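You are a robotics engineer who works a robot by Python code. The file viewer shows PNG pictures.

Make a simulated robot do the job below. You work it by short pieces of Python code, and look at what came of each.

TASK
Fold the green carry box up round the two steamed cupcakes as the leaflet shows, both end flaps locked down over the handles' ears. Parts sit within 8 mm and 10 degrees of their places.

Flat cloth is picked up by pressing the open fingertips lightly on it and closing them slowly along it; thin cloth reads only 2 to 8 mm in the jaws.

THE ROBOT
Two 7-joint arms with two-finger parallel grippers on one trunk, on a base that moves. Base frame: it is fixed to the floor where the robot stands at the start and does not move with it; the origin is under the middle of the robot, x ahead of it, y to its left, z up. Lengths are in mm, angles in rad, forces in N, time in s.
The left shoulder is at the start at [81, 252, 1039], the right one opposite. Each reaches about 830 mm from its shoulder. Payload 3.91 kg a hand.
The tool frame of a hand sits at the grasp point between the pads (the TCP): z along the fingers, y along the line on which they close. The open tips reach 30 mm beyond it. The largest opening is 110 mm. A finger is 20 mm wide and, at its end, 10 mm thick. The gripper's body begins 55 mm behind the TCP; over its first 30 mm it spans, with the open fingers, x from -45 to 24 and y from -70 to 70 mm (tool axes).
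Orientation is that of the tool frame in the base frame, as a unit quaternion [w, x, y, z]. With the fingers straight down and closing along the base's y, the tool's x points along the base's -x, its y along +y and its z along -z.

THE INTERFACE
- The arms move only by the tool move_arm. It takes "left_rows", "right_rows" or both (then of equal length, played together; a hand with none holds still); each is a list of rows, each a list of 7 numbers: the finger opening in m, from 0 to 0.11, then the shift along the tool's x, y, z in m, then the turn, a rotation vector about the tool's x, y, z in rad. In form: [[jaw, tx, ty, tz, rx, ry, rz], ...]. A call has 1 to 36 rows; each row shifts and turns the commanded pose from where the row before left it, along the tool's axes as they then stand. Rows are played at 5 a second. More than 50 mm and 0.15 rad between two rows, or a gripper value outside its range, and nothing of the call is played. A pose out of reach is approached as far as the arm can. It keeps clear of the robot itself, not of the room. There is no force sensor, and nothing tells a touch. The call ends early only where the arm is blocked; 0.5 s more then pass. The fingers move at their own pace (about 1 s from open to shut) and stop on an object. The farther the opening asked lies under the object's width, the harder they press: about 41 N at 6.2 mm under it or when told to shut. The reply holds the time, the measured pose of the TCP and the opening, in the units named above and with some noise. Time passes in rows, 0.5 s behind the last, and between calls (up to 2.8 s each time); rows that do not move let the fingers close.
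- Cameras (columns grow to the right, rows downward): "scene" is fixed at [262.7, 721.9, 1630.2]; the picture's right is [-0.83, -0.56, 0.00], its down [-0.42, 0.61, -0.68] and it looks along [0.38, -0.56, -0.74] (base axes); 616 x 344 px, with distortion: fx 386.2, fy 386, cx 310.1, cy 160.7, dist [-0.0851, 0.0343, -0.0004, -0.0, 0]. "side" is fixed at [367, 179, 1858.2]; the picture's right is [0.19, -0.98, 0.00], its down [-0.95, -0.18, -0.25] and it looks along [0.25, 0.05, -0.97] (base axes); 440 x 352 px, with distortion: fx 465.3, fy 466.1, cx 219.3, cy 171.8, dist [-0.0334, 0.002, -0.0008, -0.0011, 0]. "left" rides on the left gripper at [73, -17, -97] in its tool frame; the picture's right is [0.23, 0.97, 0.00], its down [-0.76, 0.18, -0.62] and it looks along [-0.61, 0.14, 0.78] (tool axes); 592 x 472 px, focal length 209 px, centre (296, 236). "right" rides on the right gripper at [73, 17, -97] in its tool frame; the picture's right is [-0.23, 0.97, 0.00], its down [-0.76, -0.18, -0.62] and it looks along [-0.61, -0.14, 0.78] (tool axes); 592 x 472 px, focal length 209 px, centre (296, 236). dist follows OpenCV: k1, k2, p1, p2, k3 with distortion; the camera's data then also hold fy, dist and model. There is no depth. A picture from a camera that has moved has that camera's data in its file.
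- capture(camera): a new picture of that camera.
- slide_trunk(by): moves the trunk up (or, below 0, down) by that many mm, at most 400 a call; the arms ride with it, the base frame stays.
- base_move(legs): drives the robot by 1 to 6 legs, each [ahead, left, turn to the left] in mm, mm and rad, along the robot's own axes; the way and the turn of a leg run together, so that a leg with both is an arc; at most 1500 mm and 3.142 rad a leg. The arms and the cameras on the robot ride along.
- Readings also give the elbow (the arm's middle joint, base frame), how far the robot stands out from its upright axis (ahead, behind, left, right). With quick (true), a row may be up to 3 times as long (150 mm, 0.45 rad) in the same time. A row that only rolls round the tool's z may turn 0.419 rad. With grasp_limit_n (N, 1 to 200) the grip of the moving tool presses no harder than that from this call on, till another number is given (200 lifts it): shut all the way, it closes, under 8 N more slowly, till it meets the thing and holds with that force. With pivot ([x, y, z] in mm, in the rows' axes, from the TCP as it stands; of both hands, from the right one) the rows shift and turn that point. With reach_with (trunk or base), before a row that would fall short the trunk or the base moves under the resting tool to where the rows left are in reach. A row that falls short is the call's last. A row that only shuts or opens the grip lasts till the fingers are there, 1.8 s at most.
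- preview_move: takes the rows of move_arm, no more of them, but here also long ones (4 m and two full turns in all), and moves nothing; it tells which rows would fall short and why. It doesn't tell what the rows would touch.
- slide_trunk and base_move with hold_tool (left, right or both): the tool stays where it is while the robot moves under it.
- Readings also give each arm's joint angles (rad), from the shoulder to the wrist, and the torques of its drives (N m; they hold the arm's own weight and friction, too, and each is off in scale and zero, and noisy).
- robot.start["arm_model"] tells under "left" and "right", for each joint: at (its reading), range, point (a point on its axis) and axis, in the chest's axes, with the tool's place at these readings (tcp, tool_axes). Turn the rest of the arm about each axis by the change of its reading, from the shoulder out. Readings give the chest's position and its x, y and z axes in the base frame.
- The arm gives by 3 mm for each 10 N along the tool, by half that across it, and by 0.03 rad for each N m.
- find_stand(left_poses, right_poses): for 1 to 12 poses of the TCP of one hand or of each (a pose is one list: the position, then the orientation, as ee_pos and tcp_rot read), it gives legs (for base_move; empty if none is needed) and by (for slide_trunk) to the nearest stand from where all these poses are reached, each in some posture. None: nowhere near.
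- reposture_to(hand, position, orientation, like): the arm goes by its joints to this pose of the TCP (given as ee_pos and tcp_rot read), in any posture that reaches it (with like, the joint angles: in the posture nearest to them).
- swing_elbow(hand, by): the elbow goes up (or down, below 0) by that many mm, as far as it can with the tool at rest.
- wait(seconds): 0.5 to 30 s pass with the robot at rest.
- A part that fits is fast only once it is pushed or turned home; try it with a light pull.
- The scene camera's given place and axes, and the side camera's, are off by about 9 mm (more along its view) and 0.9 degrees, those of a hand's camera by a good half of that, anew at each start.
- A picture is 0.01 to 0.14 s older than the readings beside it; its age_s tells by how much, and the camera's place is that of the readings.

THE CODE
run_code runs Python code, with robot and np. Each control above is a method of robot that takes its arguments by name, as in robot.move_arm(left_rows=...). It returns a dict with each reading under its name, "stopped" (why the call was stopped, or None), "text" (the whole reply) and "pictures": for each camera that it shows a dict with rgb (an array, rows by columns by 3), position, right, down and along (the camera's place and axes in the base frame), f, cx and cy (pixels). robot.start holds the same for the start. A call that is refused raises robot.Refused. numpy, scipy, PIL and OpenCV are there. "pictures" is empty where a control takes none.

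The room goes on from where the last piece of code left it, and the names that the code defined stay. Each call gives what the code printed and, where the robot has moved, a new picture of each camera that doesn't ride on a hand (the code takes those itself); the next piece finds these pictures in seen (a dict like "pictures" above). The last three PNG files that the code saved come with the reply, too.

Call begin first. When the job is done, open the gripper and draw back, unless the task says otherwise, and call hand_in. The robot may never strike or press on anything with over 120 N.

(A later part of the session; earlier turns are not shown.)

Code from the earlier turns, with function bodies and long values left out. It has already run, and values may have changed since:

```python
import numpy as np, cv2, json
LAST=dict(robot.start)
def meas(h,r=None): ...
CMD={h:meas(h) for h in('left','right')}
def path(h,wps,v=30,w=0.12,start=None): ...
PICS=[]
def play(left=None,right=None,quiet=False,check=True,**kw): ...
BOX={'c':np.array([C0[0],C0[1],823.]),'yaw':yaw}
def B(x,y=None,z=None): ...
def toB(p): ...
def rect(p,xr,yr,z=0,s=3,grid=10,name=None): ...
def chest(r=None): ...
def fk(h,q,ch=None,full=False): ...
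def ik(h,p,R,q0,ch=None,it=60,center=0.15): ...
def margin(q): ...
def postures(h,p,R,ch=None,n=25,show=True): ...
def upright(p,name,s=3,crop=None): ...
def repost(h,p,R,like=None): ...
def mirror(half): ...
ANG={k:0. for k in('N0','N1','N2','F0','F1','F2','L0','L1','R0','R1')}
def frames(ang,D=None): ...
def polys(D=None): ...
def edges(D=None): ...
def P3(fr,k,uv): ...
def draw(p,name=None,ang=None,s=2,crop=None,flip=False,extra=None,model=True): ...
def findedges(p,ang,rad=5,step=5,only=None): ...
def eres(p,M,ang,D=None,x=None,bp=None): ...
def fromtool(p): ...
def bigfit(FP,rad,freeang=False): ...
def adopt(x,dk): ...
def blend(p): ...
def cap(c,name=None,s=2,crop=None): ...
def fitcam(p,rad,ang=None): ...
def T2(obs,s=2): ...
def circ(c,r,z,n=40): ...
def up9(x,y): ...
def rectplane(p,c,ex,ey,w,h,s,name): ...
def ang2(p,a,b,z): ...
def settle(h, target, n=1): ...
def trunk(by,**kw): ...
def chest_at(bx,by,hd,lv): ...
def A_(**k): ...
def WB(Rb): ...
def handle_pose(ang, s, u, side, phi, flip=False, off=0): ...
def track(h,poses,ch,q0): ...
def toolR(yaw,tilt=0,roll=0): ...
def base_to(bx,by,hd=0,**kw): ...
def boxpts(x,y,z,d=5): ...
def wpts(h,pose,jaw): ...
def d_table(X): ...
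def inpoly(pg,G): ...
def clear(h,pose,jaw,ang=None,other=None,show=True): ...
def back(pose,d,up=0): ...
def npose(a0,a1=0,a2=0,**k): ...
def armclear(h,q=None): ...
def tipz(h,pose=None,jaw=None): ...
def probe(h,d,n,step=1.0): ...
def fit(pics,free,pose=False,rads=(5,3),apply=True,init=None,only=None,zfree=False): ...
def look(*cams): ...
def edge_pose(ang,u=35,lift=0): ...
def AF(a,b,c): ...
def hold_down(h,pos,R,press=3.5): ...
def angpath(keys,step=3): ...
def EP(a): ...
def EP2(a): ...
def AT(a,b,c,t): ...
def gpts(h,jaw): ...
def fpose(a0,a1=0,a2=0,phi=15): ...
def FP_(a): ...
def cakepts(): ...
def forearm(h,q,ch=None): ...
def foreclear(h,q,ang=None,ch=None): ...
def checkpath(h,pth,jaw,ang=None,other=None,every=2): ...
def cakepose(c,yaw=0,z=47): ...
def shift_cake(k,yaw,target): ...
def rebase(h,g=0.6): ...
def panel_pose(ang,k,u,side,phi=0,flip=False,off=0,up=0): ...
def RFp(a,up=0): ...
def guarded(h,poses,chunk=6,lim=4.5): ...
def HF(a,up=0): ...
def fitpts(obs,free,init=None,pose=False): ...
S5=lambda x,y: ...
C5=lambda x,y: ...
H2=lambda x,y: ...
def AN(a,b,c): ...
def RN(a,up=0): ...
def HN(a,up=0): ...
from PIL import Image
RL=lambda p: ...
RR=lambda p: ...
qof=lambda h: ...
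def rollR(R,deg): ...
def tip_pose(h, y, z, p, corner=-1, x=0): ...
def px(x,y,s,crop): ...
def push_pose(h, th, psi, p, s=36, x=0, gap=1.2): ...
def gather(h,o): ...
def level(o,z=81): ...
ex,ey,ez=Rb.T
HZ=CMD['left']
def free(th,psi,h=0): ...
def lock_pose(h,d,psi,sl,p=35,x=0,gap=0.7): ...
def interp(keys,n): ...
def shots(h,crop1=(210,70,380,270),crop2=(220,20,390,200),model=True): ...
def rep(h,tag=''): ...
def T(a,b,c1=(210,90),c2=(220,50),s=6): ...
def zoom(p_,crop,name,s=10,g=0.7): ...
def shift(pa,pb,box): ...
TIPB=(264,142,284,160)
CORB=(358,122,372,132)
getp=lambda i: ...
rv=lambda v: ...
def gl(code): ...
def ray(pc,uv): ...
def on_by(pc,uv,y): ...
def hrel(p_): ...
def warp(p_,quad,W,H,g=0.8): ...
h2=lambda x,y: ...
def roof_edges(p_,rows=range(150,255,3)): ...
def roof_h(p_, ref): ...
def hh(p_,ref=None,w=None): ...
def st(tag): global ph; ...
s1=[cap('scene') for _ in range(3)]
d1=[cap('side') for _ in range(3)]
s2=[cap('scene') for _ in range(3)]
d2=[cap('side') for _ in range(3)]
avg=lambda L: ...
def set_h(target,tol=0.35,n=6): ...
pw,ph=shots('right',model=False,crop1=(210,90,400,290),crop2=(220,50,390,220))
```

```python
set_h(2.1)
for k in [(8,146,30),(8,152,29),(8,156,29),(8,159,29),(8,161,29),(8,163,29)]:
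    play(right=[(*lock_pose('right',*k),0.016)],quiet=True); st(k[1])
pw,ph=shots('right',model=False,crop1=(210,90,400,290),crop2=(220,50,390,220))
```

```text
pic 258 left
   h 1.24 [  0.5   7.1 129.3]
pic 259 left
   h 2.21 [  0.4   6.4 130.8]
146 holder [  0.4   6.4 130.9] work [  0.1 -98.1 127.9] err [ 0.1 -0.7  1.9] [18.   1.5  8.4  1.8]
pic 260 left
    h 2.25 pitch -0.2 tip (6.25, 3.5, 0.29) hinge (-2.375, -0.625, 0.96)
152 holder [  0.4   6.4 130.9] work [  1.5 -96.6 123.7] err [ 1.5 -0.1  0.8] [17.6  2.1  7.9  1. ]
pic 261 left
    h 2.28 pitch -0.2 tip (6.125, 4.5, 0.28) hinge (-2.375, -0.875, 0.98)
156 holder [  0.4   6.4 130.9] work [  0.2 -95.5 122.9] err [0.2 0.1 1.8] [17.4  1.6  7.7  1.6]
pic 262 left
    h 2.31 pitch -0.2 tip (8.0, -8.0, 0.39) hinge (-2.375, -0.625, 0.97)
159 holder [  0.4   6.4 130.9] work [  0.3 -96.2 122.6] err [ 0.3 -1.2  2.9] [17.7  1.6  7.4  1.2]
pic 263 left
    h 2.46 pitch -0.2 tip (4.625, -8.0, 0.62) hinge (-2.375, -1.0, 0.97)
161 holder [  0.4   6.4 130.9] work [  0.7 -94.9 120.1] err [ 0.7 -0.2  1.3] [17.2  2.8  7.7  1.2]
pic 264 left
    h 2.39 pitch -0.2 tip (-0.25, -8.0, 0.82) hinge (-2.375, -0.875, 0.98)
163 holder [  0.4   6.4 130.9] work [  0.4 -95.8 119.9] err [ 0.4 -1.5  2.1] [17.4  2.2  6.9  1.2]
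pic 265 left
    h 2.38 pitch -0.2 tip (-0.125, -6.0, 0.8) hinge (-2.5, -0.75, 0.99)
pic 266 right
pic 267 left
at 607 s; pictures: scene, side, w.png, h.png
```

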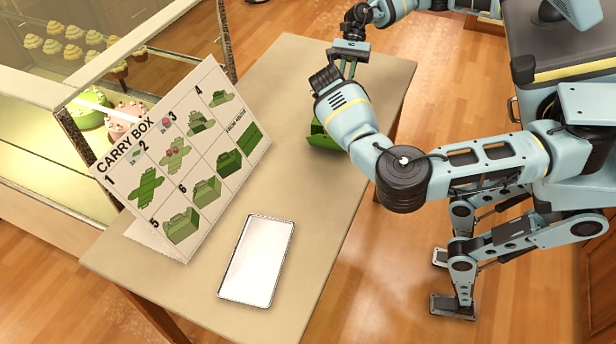

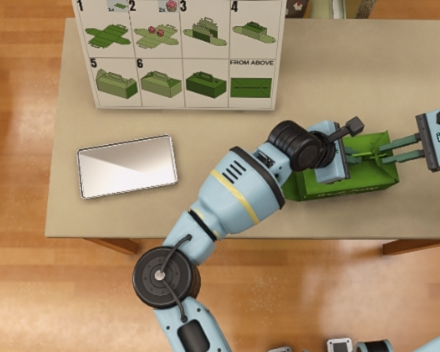

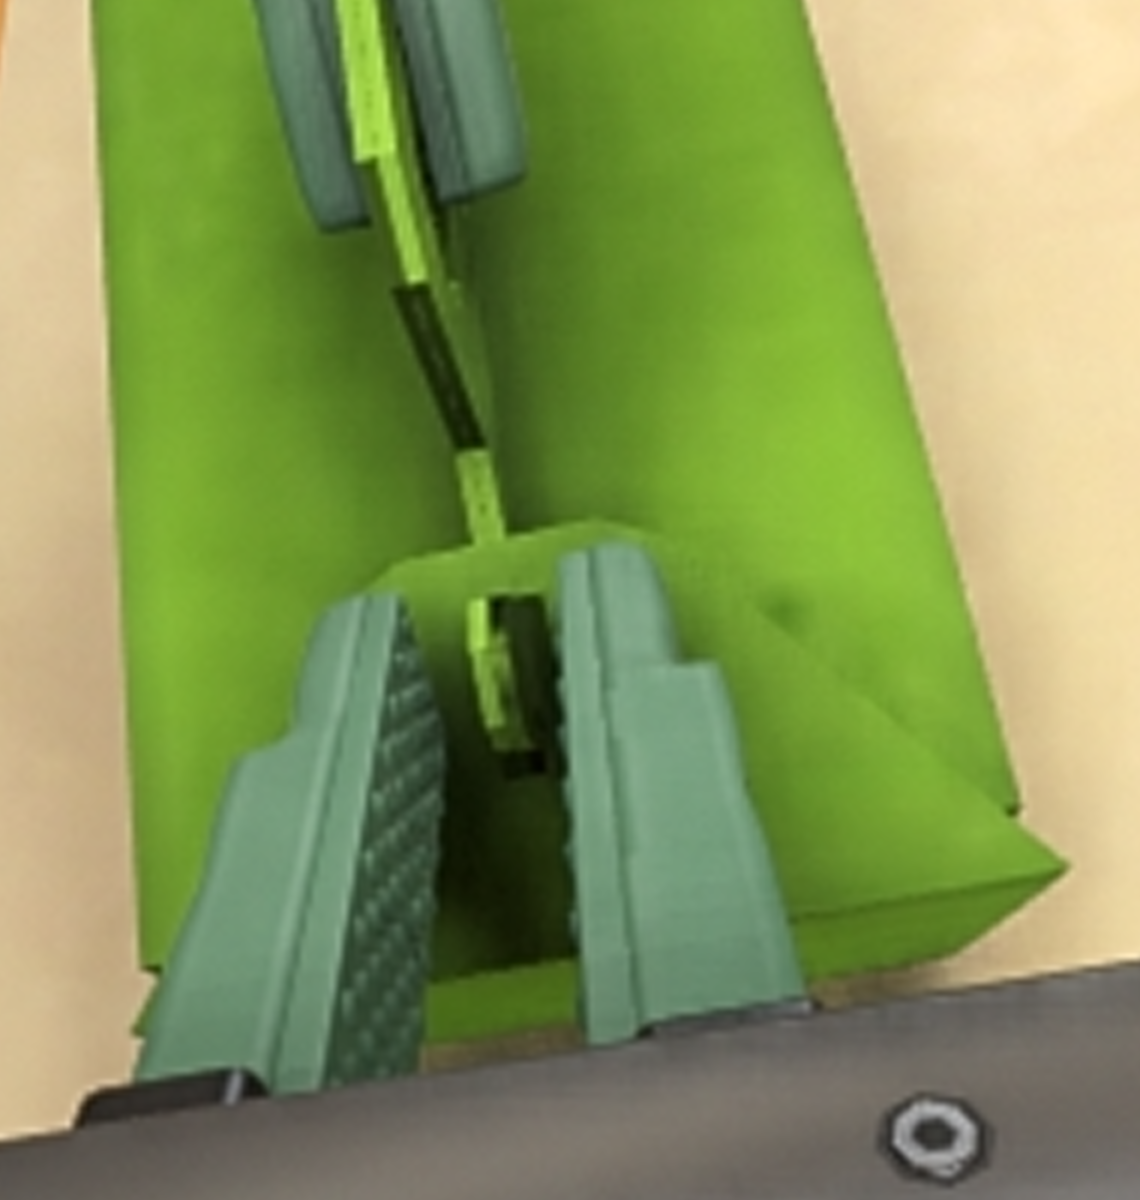

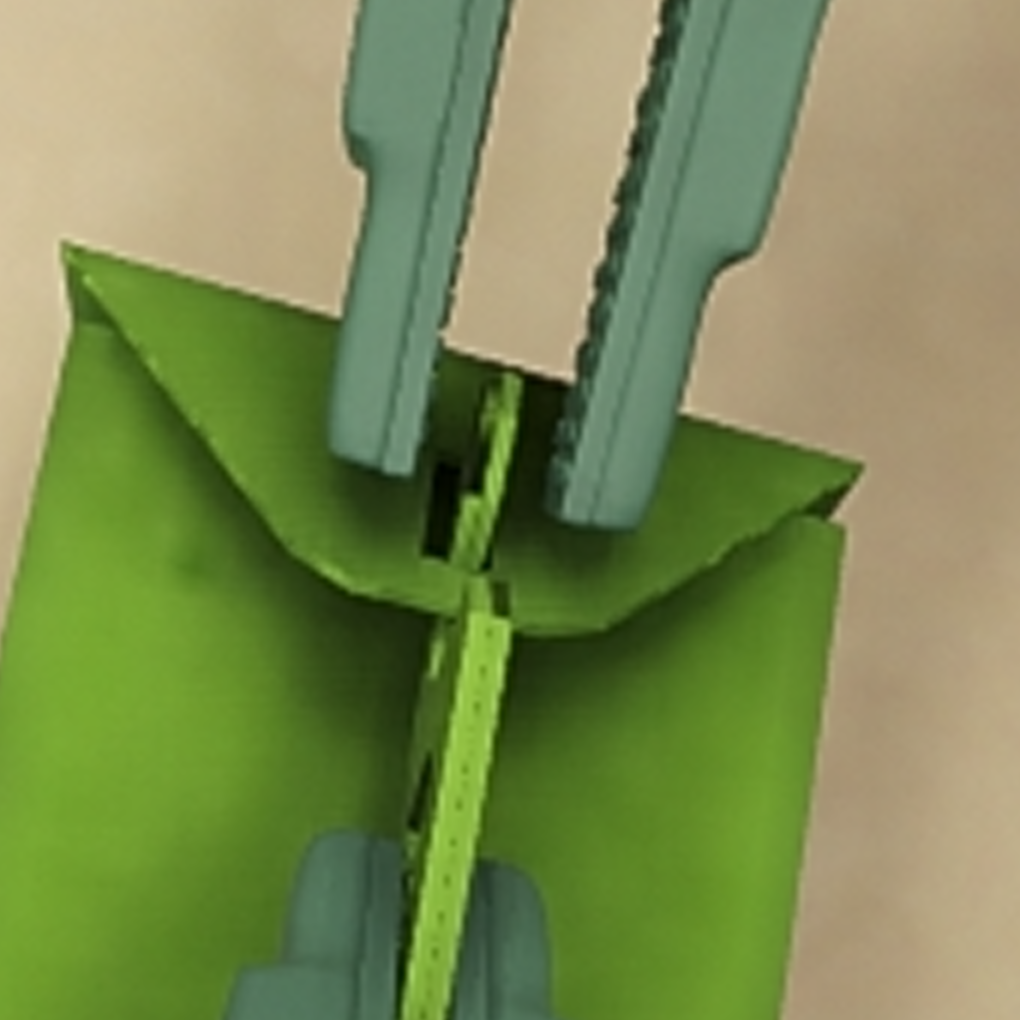

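```python
for dy,dz in [(1.5,-1),(1,-1),(1.5,-0.3),(2,0.3),(2,0.4),(2,0.5),(2,0.5)]:
    play(right=[(CMD['right'][0]+ez*dz+ey*dy,CMD['right'][1],0.016)],quiet=True); st((dy,dz))
pw,ph=shots('right',model=False,crop1=(210,90,400,290),crop2=(220,50,390,220))
```

```text
(1.5, -1) holder [  0.3   6.4 130.9] work [  0.  -94.4 116.9] err [ 0.  -1.6  0.1] [17.7  1.8  7.6  1.4]
pic 268 left
    h 2.39 pitch -0.2 tip (-1.125, -3.25, 0.8) hinge (-2.5, -0.125, 0.98)
(1, -1) holder [  0.3   6.4 130.9] work [ -0.1 -94.1 116.8] err [-0.1 -2.3  1. ] [16.7  1.4  6.7  1.5]
pic 269 left
    h 2.4 pitch -0.37 tip (0.0, -2.125, 0.77) hinge (-2.5, 0.125, 0.99)
(1.5, -0.3) holder [  0.4   6.5 130.9] work [ -0.2 -92.3 119. ] err [-0.2 -2.   3.5] [17.2 -0.3  6.6  1.9]
pic 270 left
    h 2.43 pitch -0.37 tip (-0.875, -1.125, 0.83) hinge (-2.625, 1.375, 0.98)
(2, 0.3) holder [  0.3   6.7 130.8] work [  0.3 -89.9 117.1] err [ 0.3 -1.6  1.3] [16.9  0.7  6.2  1.5]
pic 271 left
    h 2.49 pitch -0.37 tip (-1.75, 0.625, 0.8) hinge (-3.0, 3.75, 0.98)
(2, 0.4) holder [  0.4   6.9 130.7] work [  0.2 -86.8 118.6] err [ 0.2 -0.5  2.4] [16.8  0.7  6.4  1.2]
pic 272 left
    h 2.07 pitch -0.17 tip (-2.25, 2.875, 0.83) hinge (-3.0, 5.75, 0.99)
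(2, 0.5) holder [  1.5   6.4 130. ] work [  1.  -87.1 118.3] err [ 1.  -2.8  1.6] [17.2 -0.6  6.6  1.5]
pic 273 left
    h 1.8 pitch -0.17 tip (-3.0, 3.5, 0.85) hinge (-3.125, 6.5, 0.98)
(2, 0.5) holder [  0.3   8.4 130.8] work [ -0.1 -86.7 119.6] err [-0.1 -4.4  2.4] [16.6 -1.4  6.2  2.6]
pic 274 left
    h 1.75 pitch -0.11 tip (-2.875, 3.625, 0.85) hinge (-3.125, 6.5, 0.98)
pic 275 right
pic 276 left
at 610 s; pictures: scene, side, w.png, h.png
```

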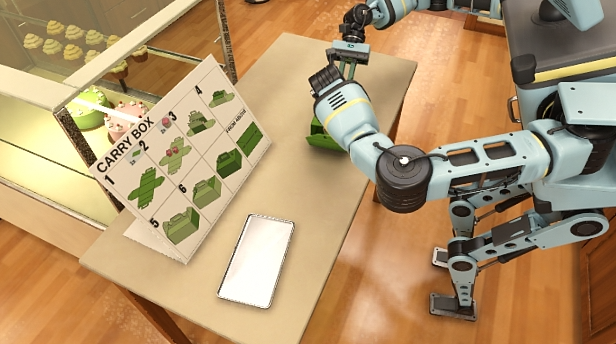

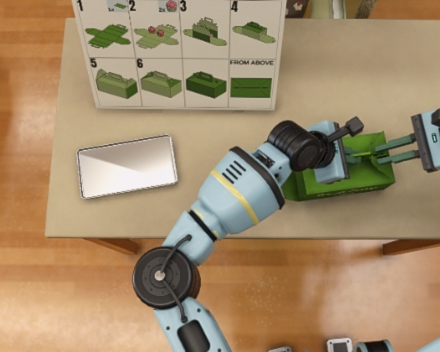

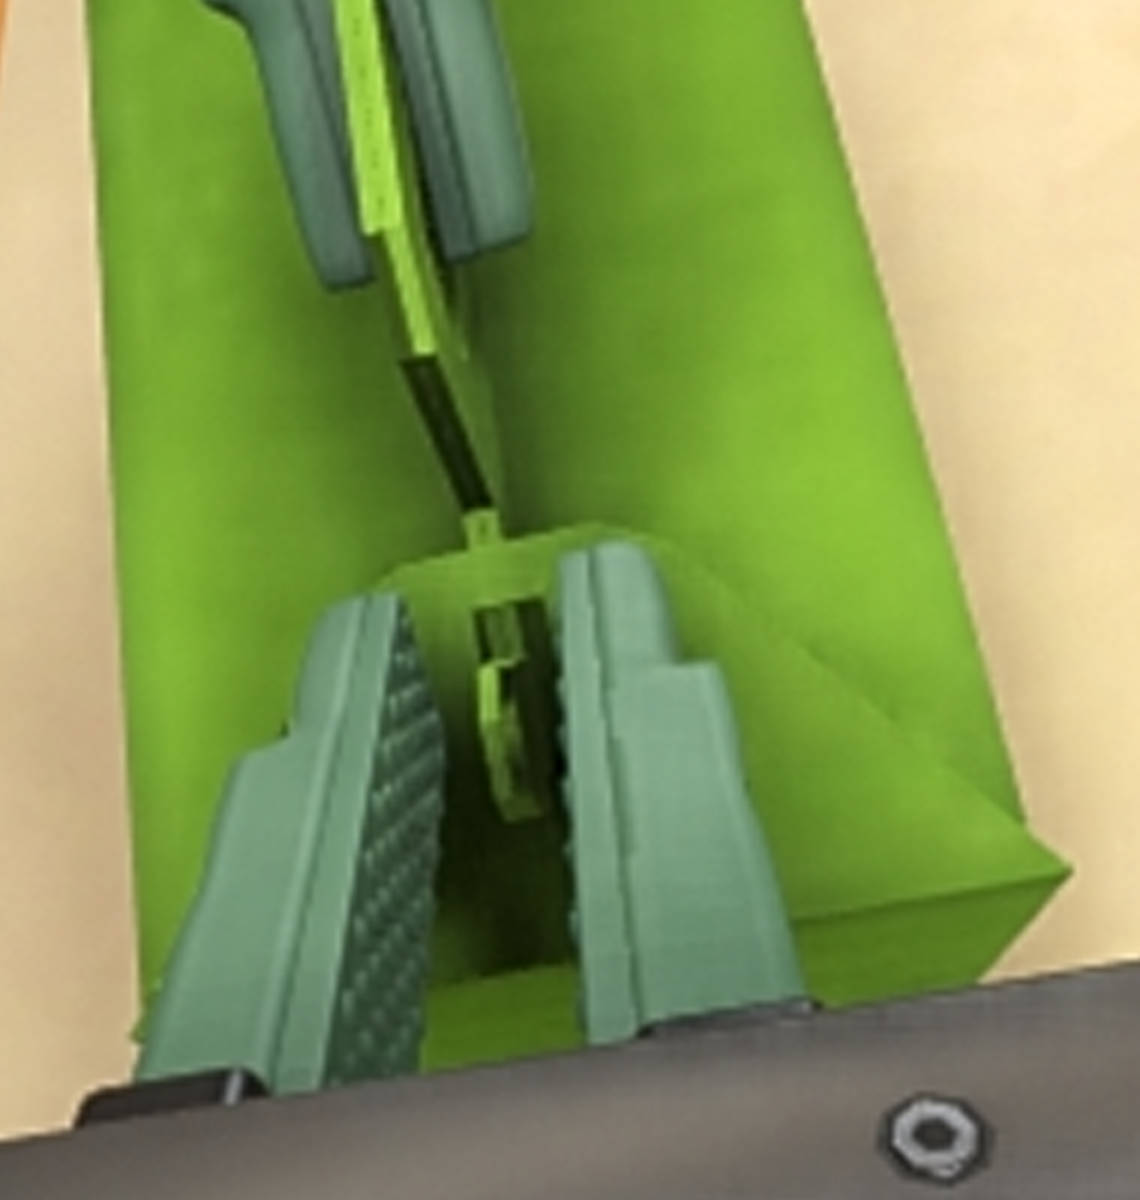

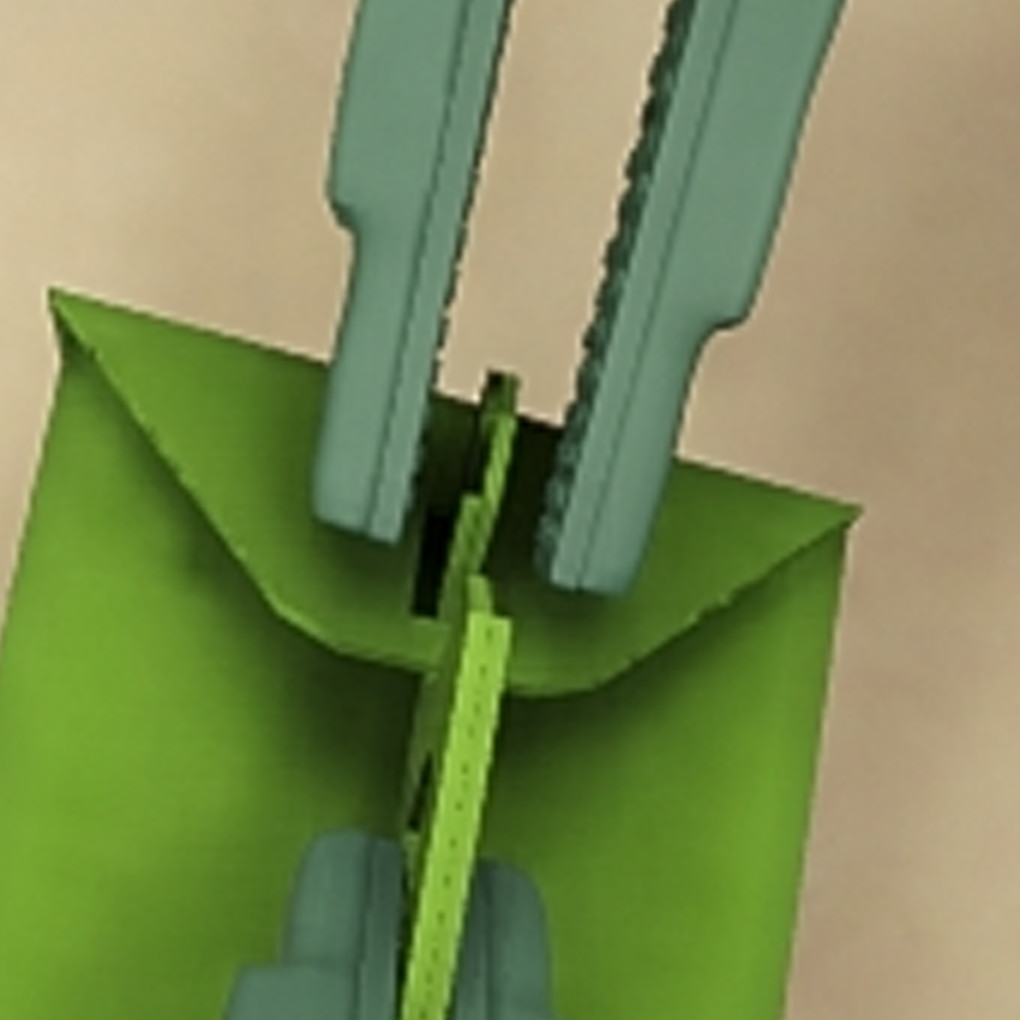

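```python
for dy,dz in [(-1,1.5),(-1,1.5),(-0.5,2),(-1,3),(-2,5),(-4,8)]:
    play(right=[(CMD['right'][0]+ez*dz+ey*dy,CMD['right'][1],0.016)],quiet=True); st((dy,dz))
play(right=path('right',[(B(0,-150,160),RR(30),0.03)],v=12))
ANG.update(R0=90,R1=69)
pw,ph=shots('right',model=False,crop1=(210,30,400,230),crop2=(220,50,390,220))
```

```text
(-1, 1.5) holder [  0.2   8.1 130.9] work [  1.  -86.  119.9] err [ 1.  -2.7  1.2] [16.8  0.3  6.6  2.3]
pic 277 left
    h 1.85 pitch 0.07 tip (-2.5, 3.875, 0.88) hinge (-3.0, 6.5, 0.98)
(-1, 1.5) holder [  1.6   8.4 130.5] work [  0.7 -84.1 120.1] err [ 0.7  0.2 -0.1] [18.1  1.7  8.2  1.6]
pic 278 left
    h 1.81 pitch 0.1 tip (-2.5, 3.75, 0.9) hinge (-3.125, 6.375, 0.98)
(-0.5, 2) holder [  1.7   8.2 130.4] work [  0.4 -86.  122.8] err [ 0.4 -1.2  0.6] [18.7  2.3  8.2  1.7]
pic 279 left
    h 1.84 pitch 0.1 tip (-1.875, -0.75, 0.91) hinge (-2.75, 4.875, 0.98)
(-1, 3) holder [  1.7   8.2 130.4] work [  1.1 -85.5 125.6] err [1.1 0.3 0.4] [18.8  1.8  8.   0.8]
pic 280 left
    h 1.85 pitch 0.07 tip (-2.25, -1.0, 0.9) hinge (-2.75, 5.0, 0.99)
(-2, 5) holder [  1.7   8.3 130.3] work [  0.8 -89.3 131.8] err [ 0.8 -1.5  1.6] [18.5  2.   8.2  1. ]
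pic 281 left
    h 1.85 pitch -0.08 tip (-2.125, -1.0, 0.79) hinge (-2.75, 5.0, 0.98)
(-4, 8) holder [  1.7   8.3 130.4] work [  0.5 -89.6 140.9] err [0.5 2.2 2.7] [18.3  1.9  8.   1.8]
pic 282 left
    h 1.87 pitch -0.08 tip (-2.0, -1.0, 0.67) hinge (-2.875, 5.0, 0.99)
right: pos [ 724.7 -172.6  983.4] err [ 1.09 -0.96  2.81] ang [-0.15 -0.19 -0.19] open 30.1 q [ 1.74  0.85 -1.29  1.54 -0.86  1.03 -1.15] elbow [ 585.8 -569.2 1070.2]
pic 283 right
pic 284 left
at 615 s; pictures: scene, side, w.png, h.png
```

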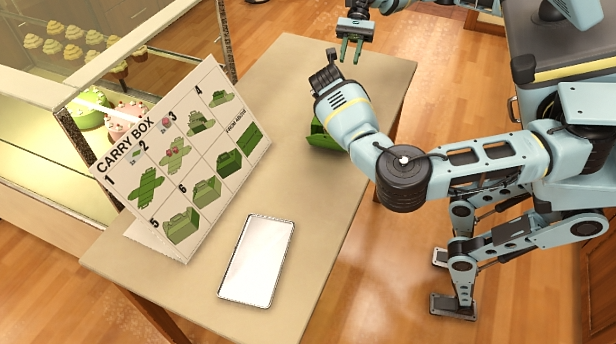

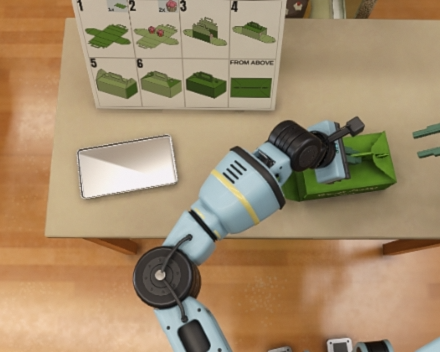

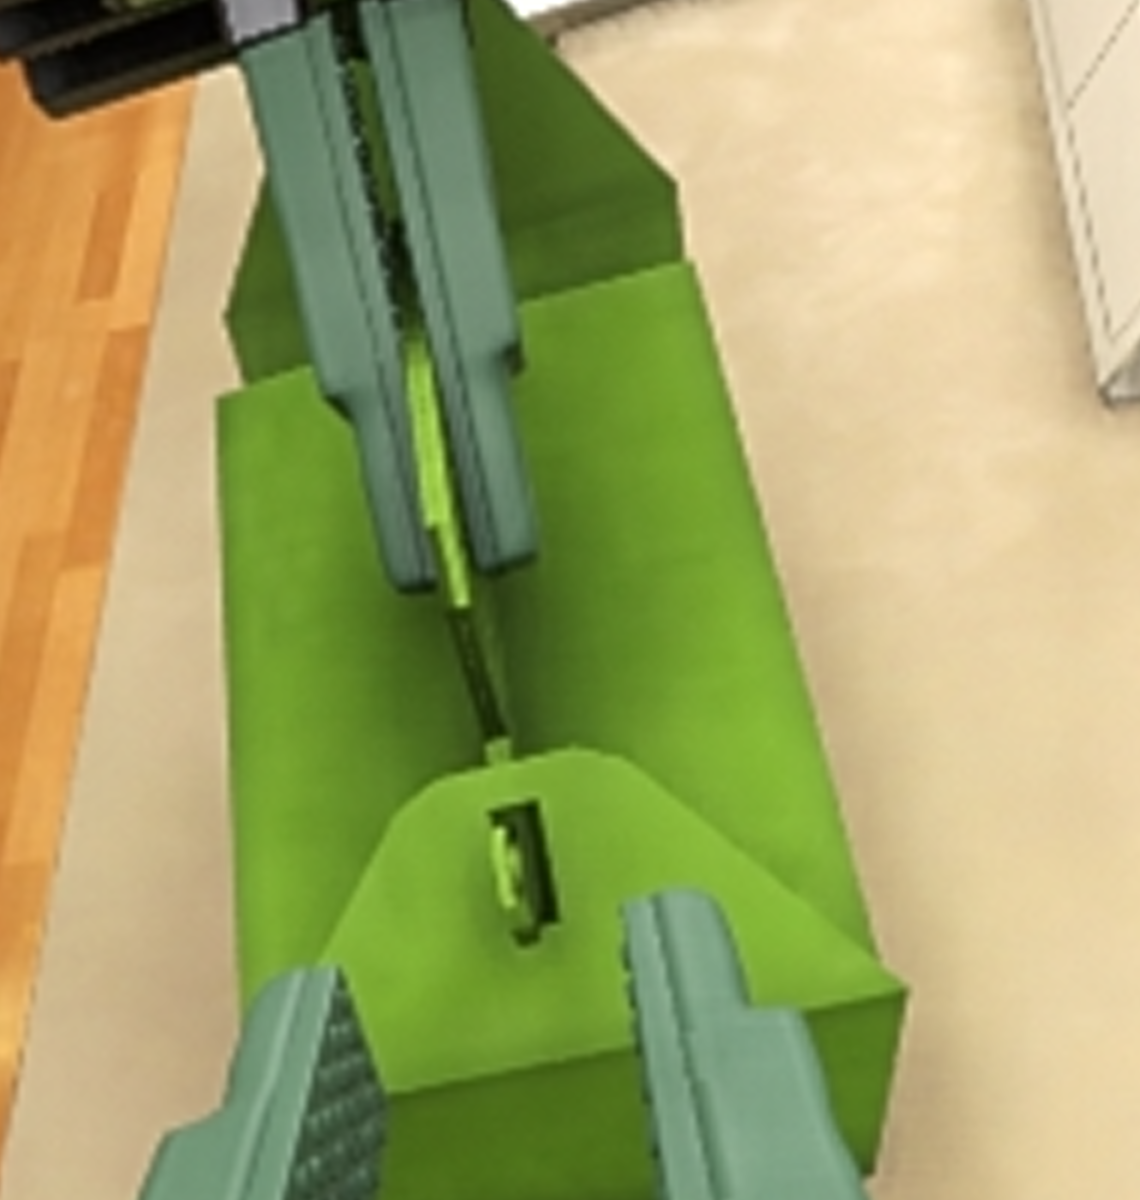

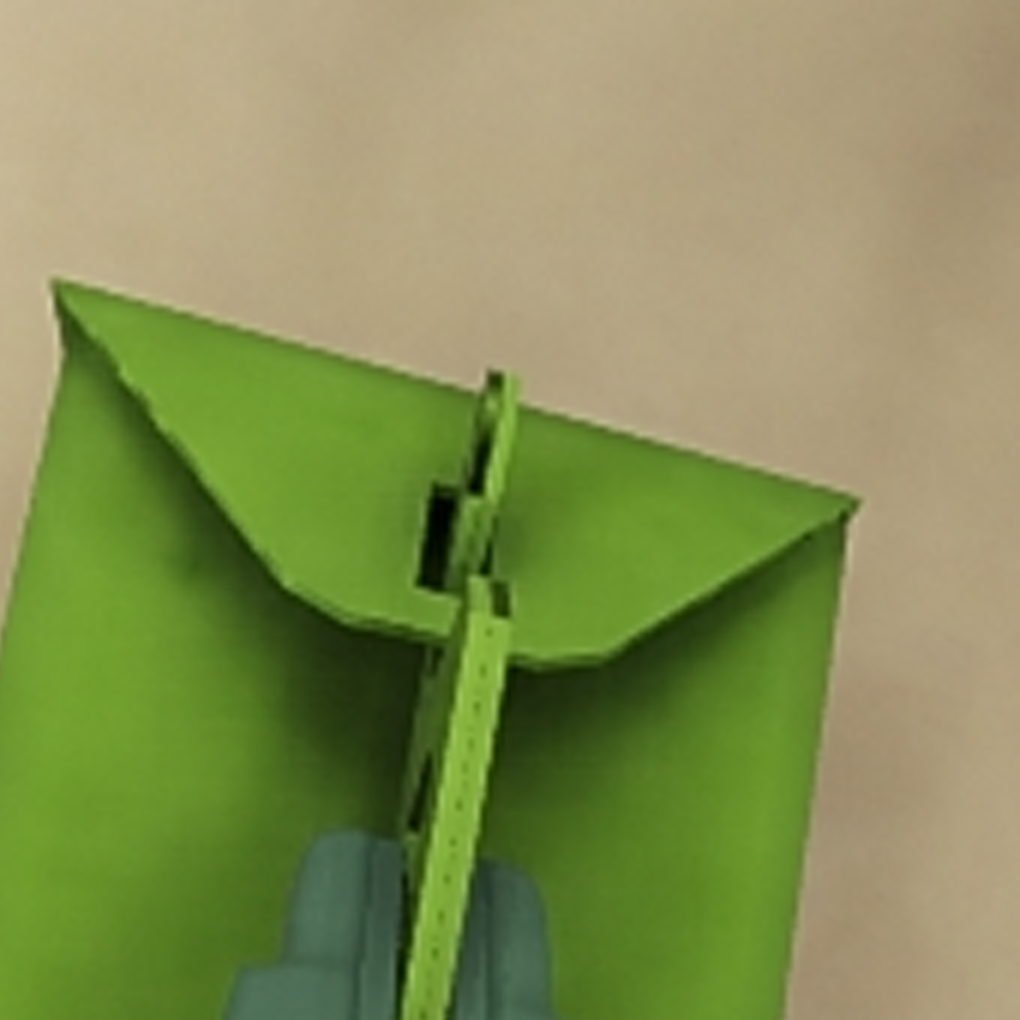

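```python
play(left=[(CMD['left'][0]-ez*0.8,HZ[1],0.0)],quiet=True)
p=CMD['left'][0]
play(left=[(p,HZ[1],j) for j in (0.007,0.007,0.01,0.014,0.02,0.03,0.03)])
ph=cap('left'); zoom(ph,(220,50,390,220),'h.png',s=6,g=1)
play(left=path('left',[(B(0,45,185),RL(45),0.03),(B(0,150,215),RL(40),0.03),(B(0,215,185),RL(30),0.014)],v=20))
play(right=path('right',[(B(0,-90,205),RR(45),0.04),(B(0,-45,185),RR(45),0.04)],v=20))
ps=look('left','right','scene','side')
draw(ps[0],'l.png',ANG,s=5,crop=(190,0,400,230)); draw(ps[1],'r.png',ANG,s=4,crop=(170,40,420,290))
```

```text
left: pos [674.7 -23.3 948.8] err [-0.16 -0.38 -0.7 ] ang [ 0.24  0.1  -0.04] open 30.2 q [ 1.87  0.48 -1.45  1.48  1.91 -0.96  2.4 ] elbow [ 372.9  266.9 1083.1]
pic 285 left
left: pos [ 605.1  175.3 1004.6] err [-1.49  1.21 -0.99] ang [ 0.36 -0.2   0.06] open 13.6 q [ 1.73  0.92 -1.21  1.48  2.33 -1.2   1.92] elbow [ 244.4  352.6 1077.4]
right: pos [ 690.9  -71.6 1007.2] err [0.95 0.58 1.61] ang [-0.23  0.34 -0.04] open 40.2 q [ 1.99  0.59 -1.47  1.54 -1.11  1.02 -0.74] elbow [ 615.2 -482.1 1121.5]
pic 286 left
pic 287 right
pic 288 scene
pic 289 side
at 622 s; pictures: scene, side, h.png, l.png, r.png
```

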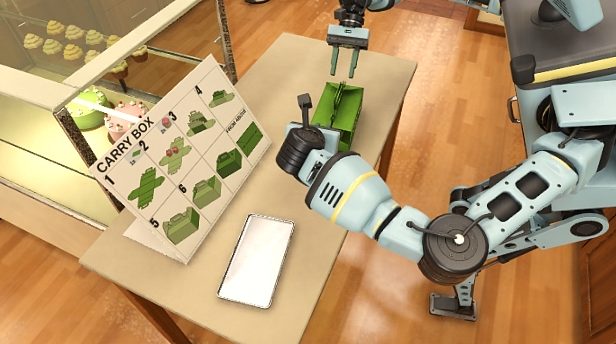

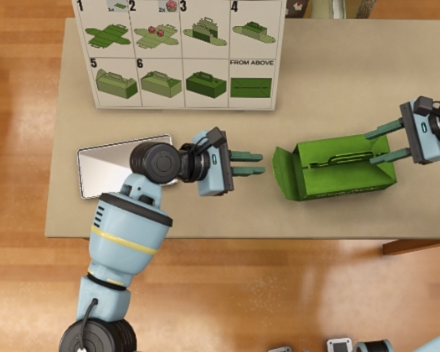

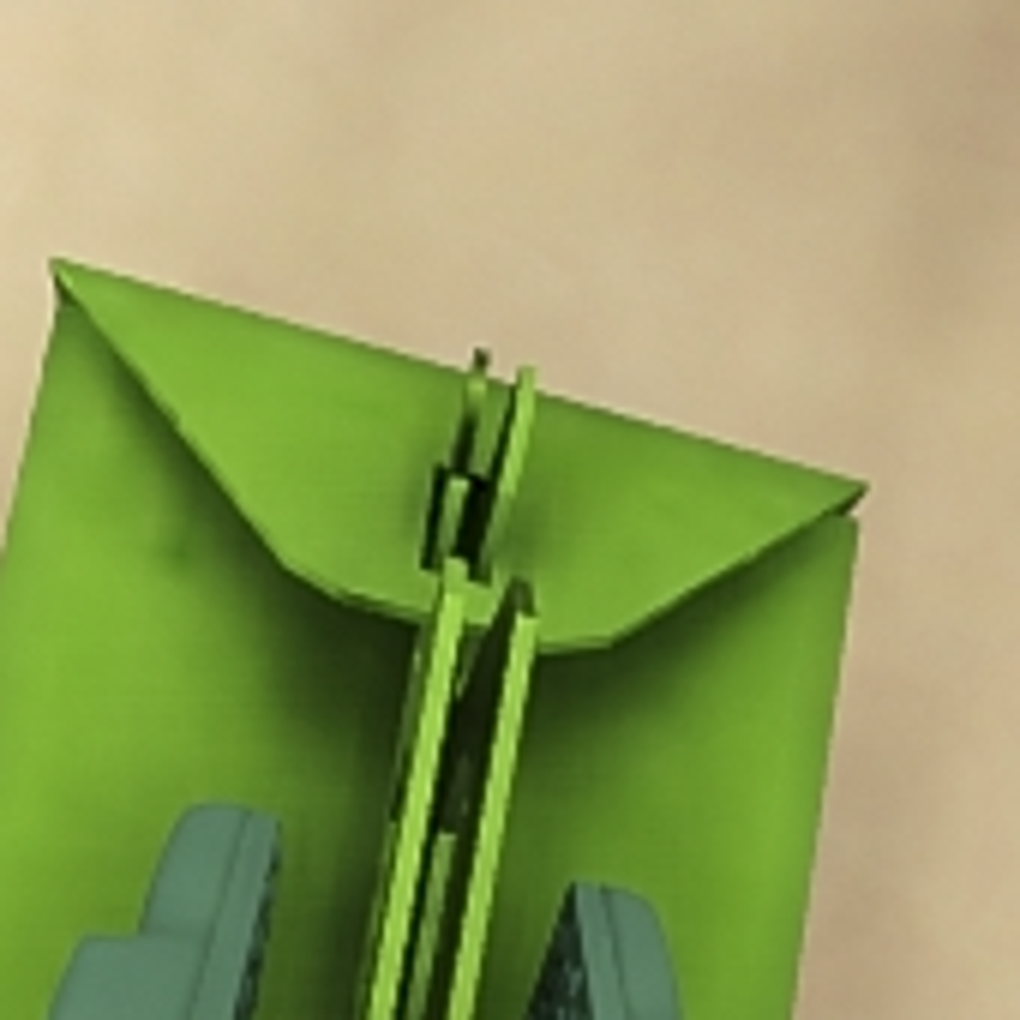

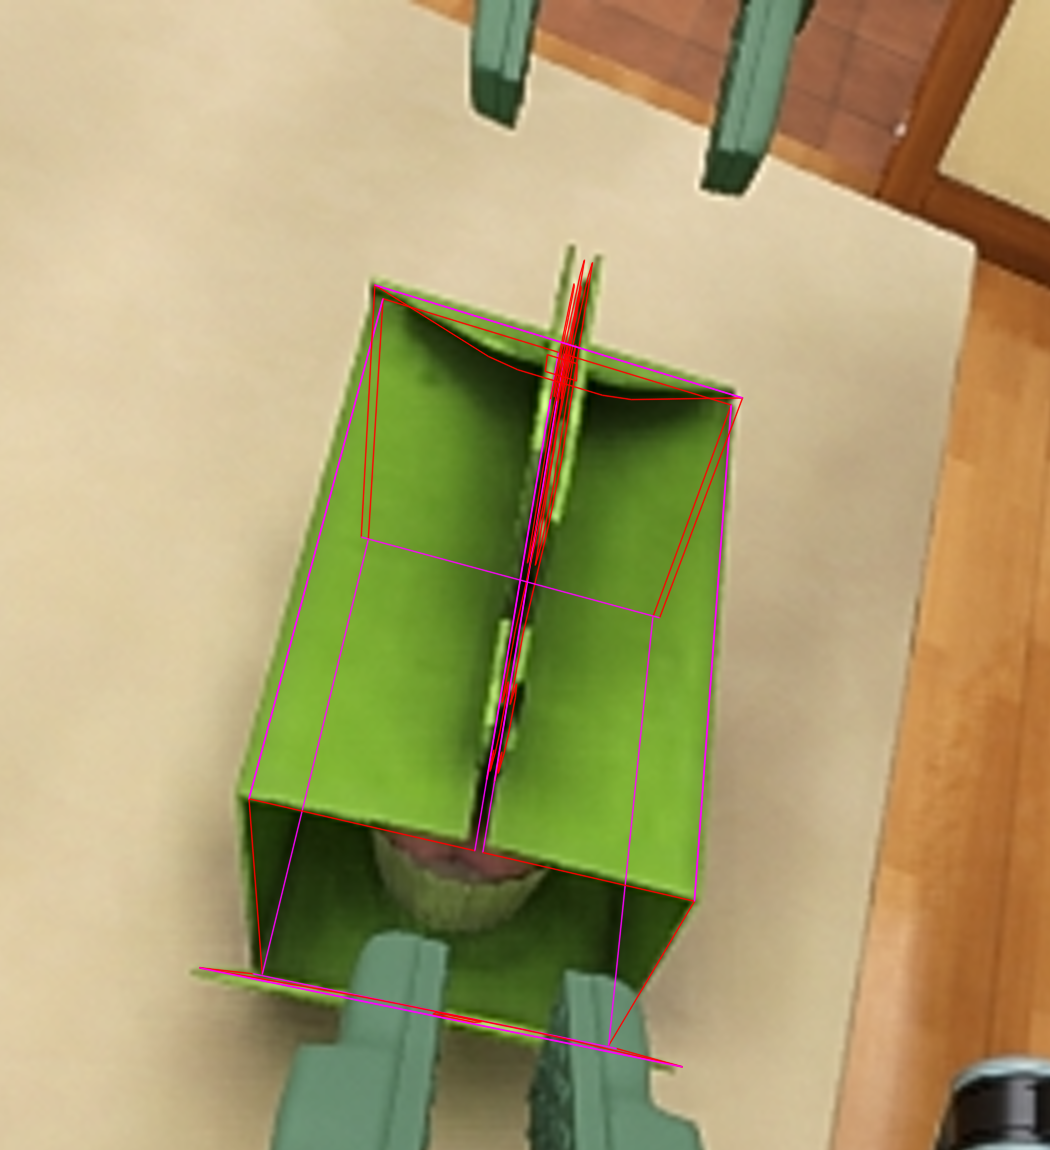

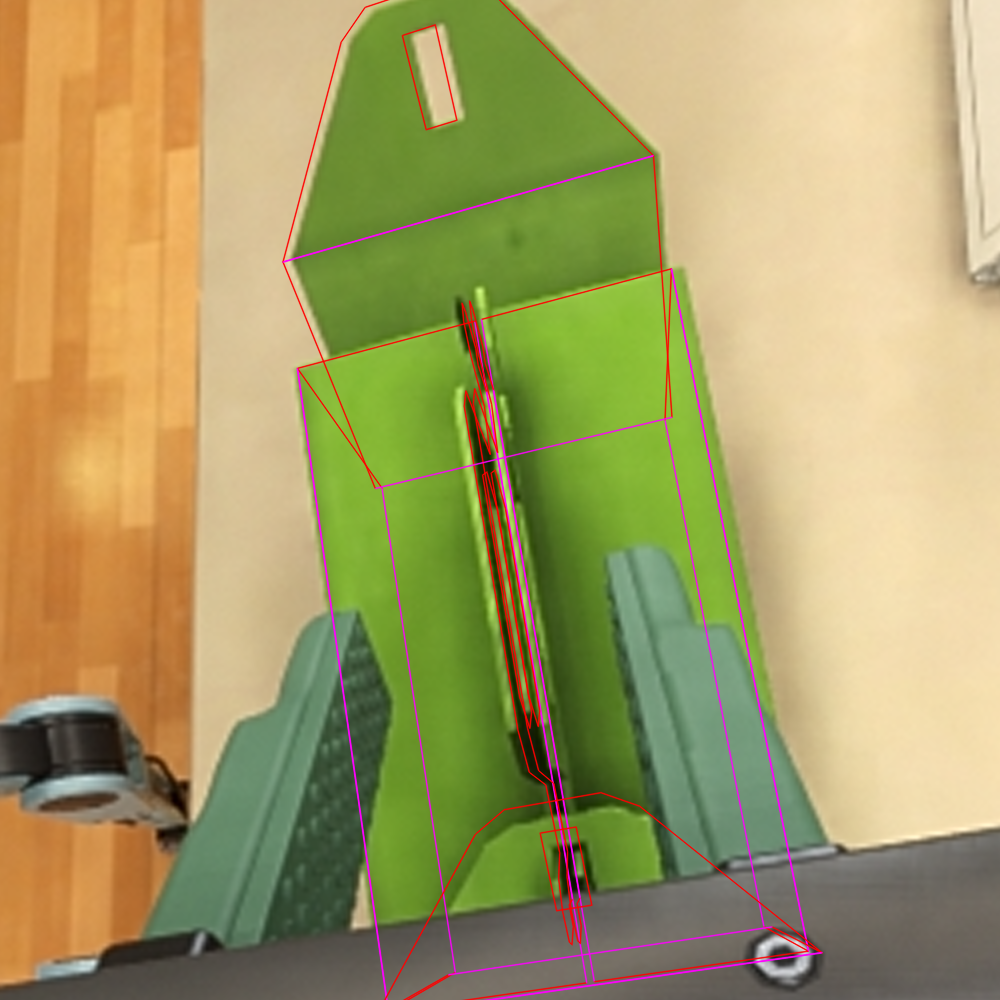

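```python
BOX['c']=B(1.8,0,0)
ANG.update(N0=90,N1=87.5,N2=-87.5,F0=90,F1=87.5,F2=-87.5,R0=88.5,R1=67,L0=59.5,L1=2)
clear('right',(B(0,-8,129),RR(45)),0.03,ANG,other=(CMD['left'],0.014))
play(right=path('right',[(B(0,-8,133),RR(45),0.03)],v=12))
rebase('right')
play(right=path('right',[(CMD['right'][0]-ez*4,RR(45),0.03)],v=3))
print(toB(meas('right')[0]))
pr=cap('right'); draw(pr,'r0.png',ANG,s=4,crop=(170,0,430,280))
play(right=[(CMD['right'][0],RR(45),j) for j in (0.022,0.016,0.011,0.007,0.007)])
pr=cap('right'); pl=cap('left')
draw(pr,'r.png',ANG,s=4,crop=(170,0,430,280)); draw(pl,'l.png',ANG,s=5,crop=(190,0,400,230))
```

```text
{'tabF': 102, 'tabB': 137, 'leaf': 202, 'cake': 49, 'F:N1': 18, 'F:N2': 14, 'B:N2': 24, 'F:F1': 18, 'F:F2': 14, 'B:F2': 24, 'hand': 176}
right: pos [679.7 -35.4 954.8] err [-0.09  1.16  1.21] ang [-0.    0.05 -0.09] open 29.9 q [ 1.92  0.5  -1.51  1.5  -1.18  0.93 -0.74] elbow [ 621.8 -455.  1095. ]
right: pos [679.4 -36.2 949.3] err [-0.34 -0.34 -1.02] ang [-0.    0.05 -0.09] open 29.9 q [ 1.91  0.5  -1.51  1.5  -1.19  0.92 -0.75] elbow [ 616.9 -454.  1092.3]
[ -0.26  -7.53 128.71]
pic 290 right
right: pos [679.2 -36.3 949.2] err [-0.54 -0.44 -1.12] ang [-0.    0.05 -0.09] open 6.1 q [ 1.91  0.5  -1.51  1.5  -1.19  0.92 -0.75] elbow [ 616.9 -454.  1092.3]
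pic 291 right
pic 292 left
at 627 s; pictures: scene, side, r0.png, r.png, l.png
```

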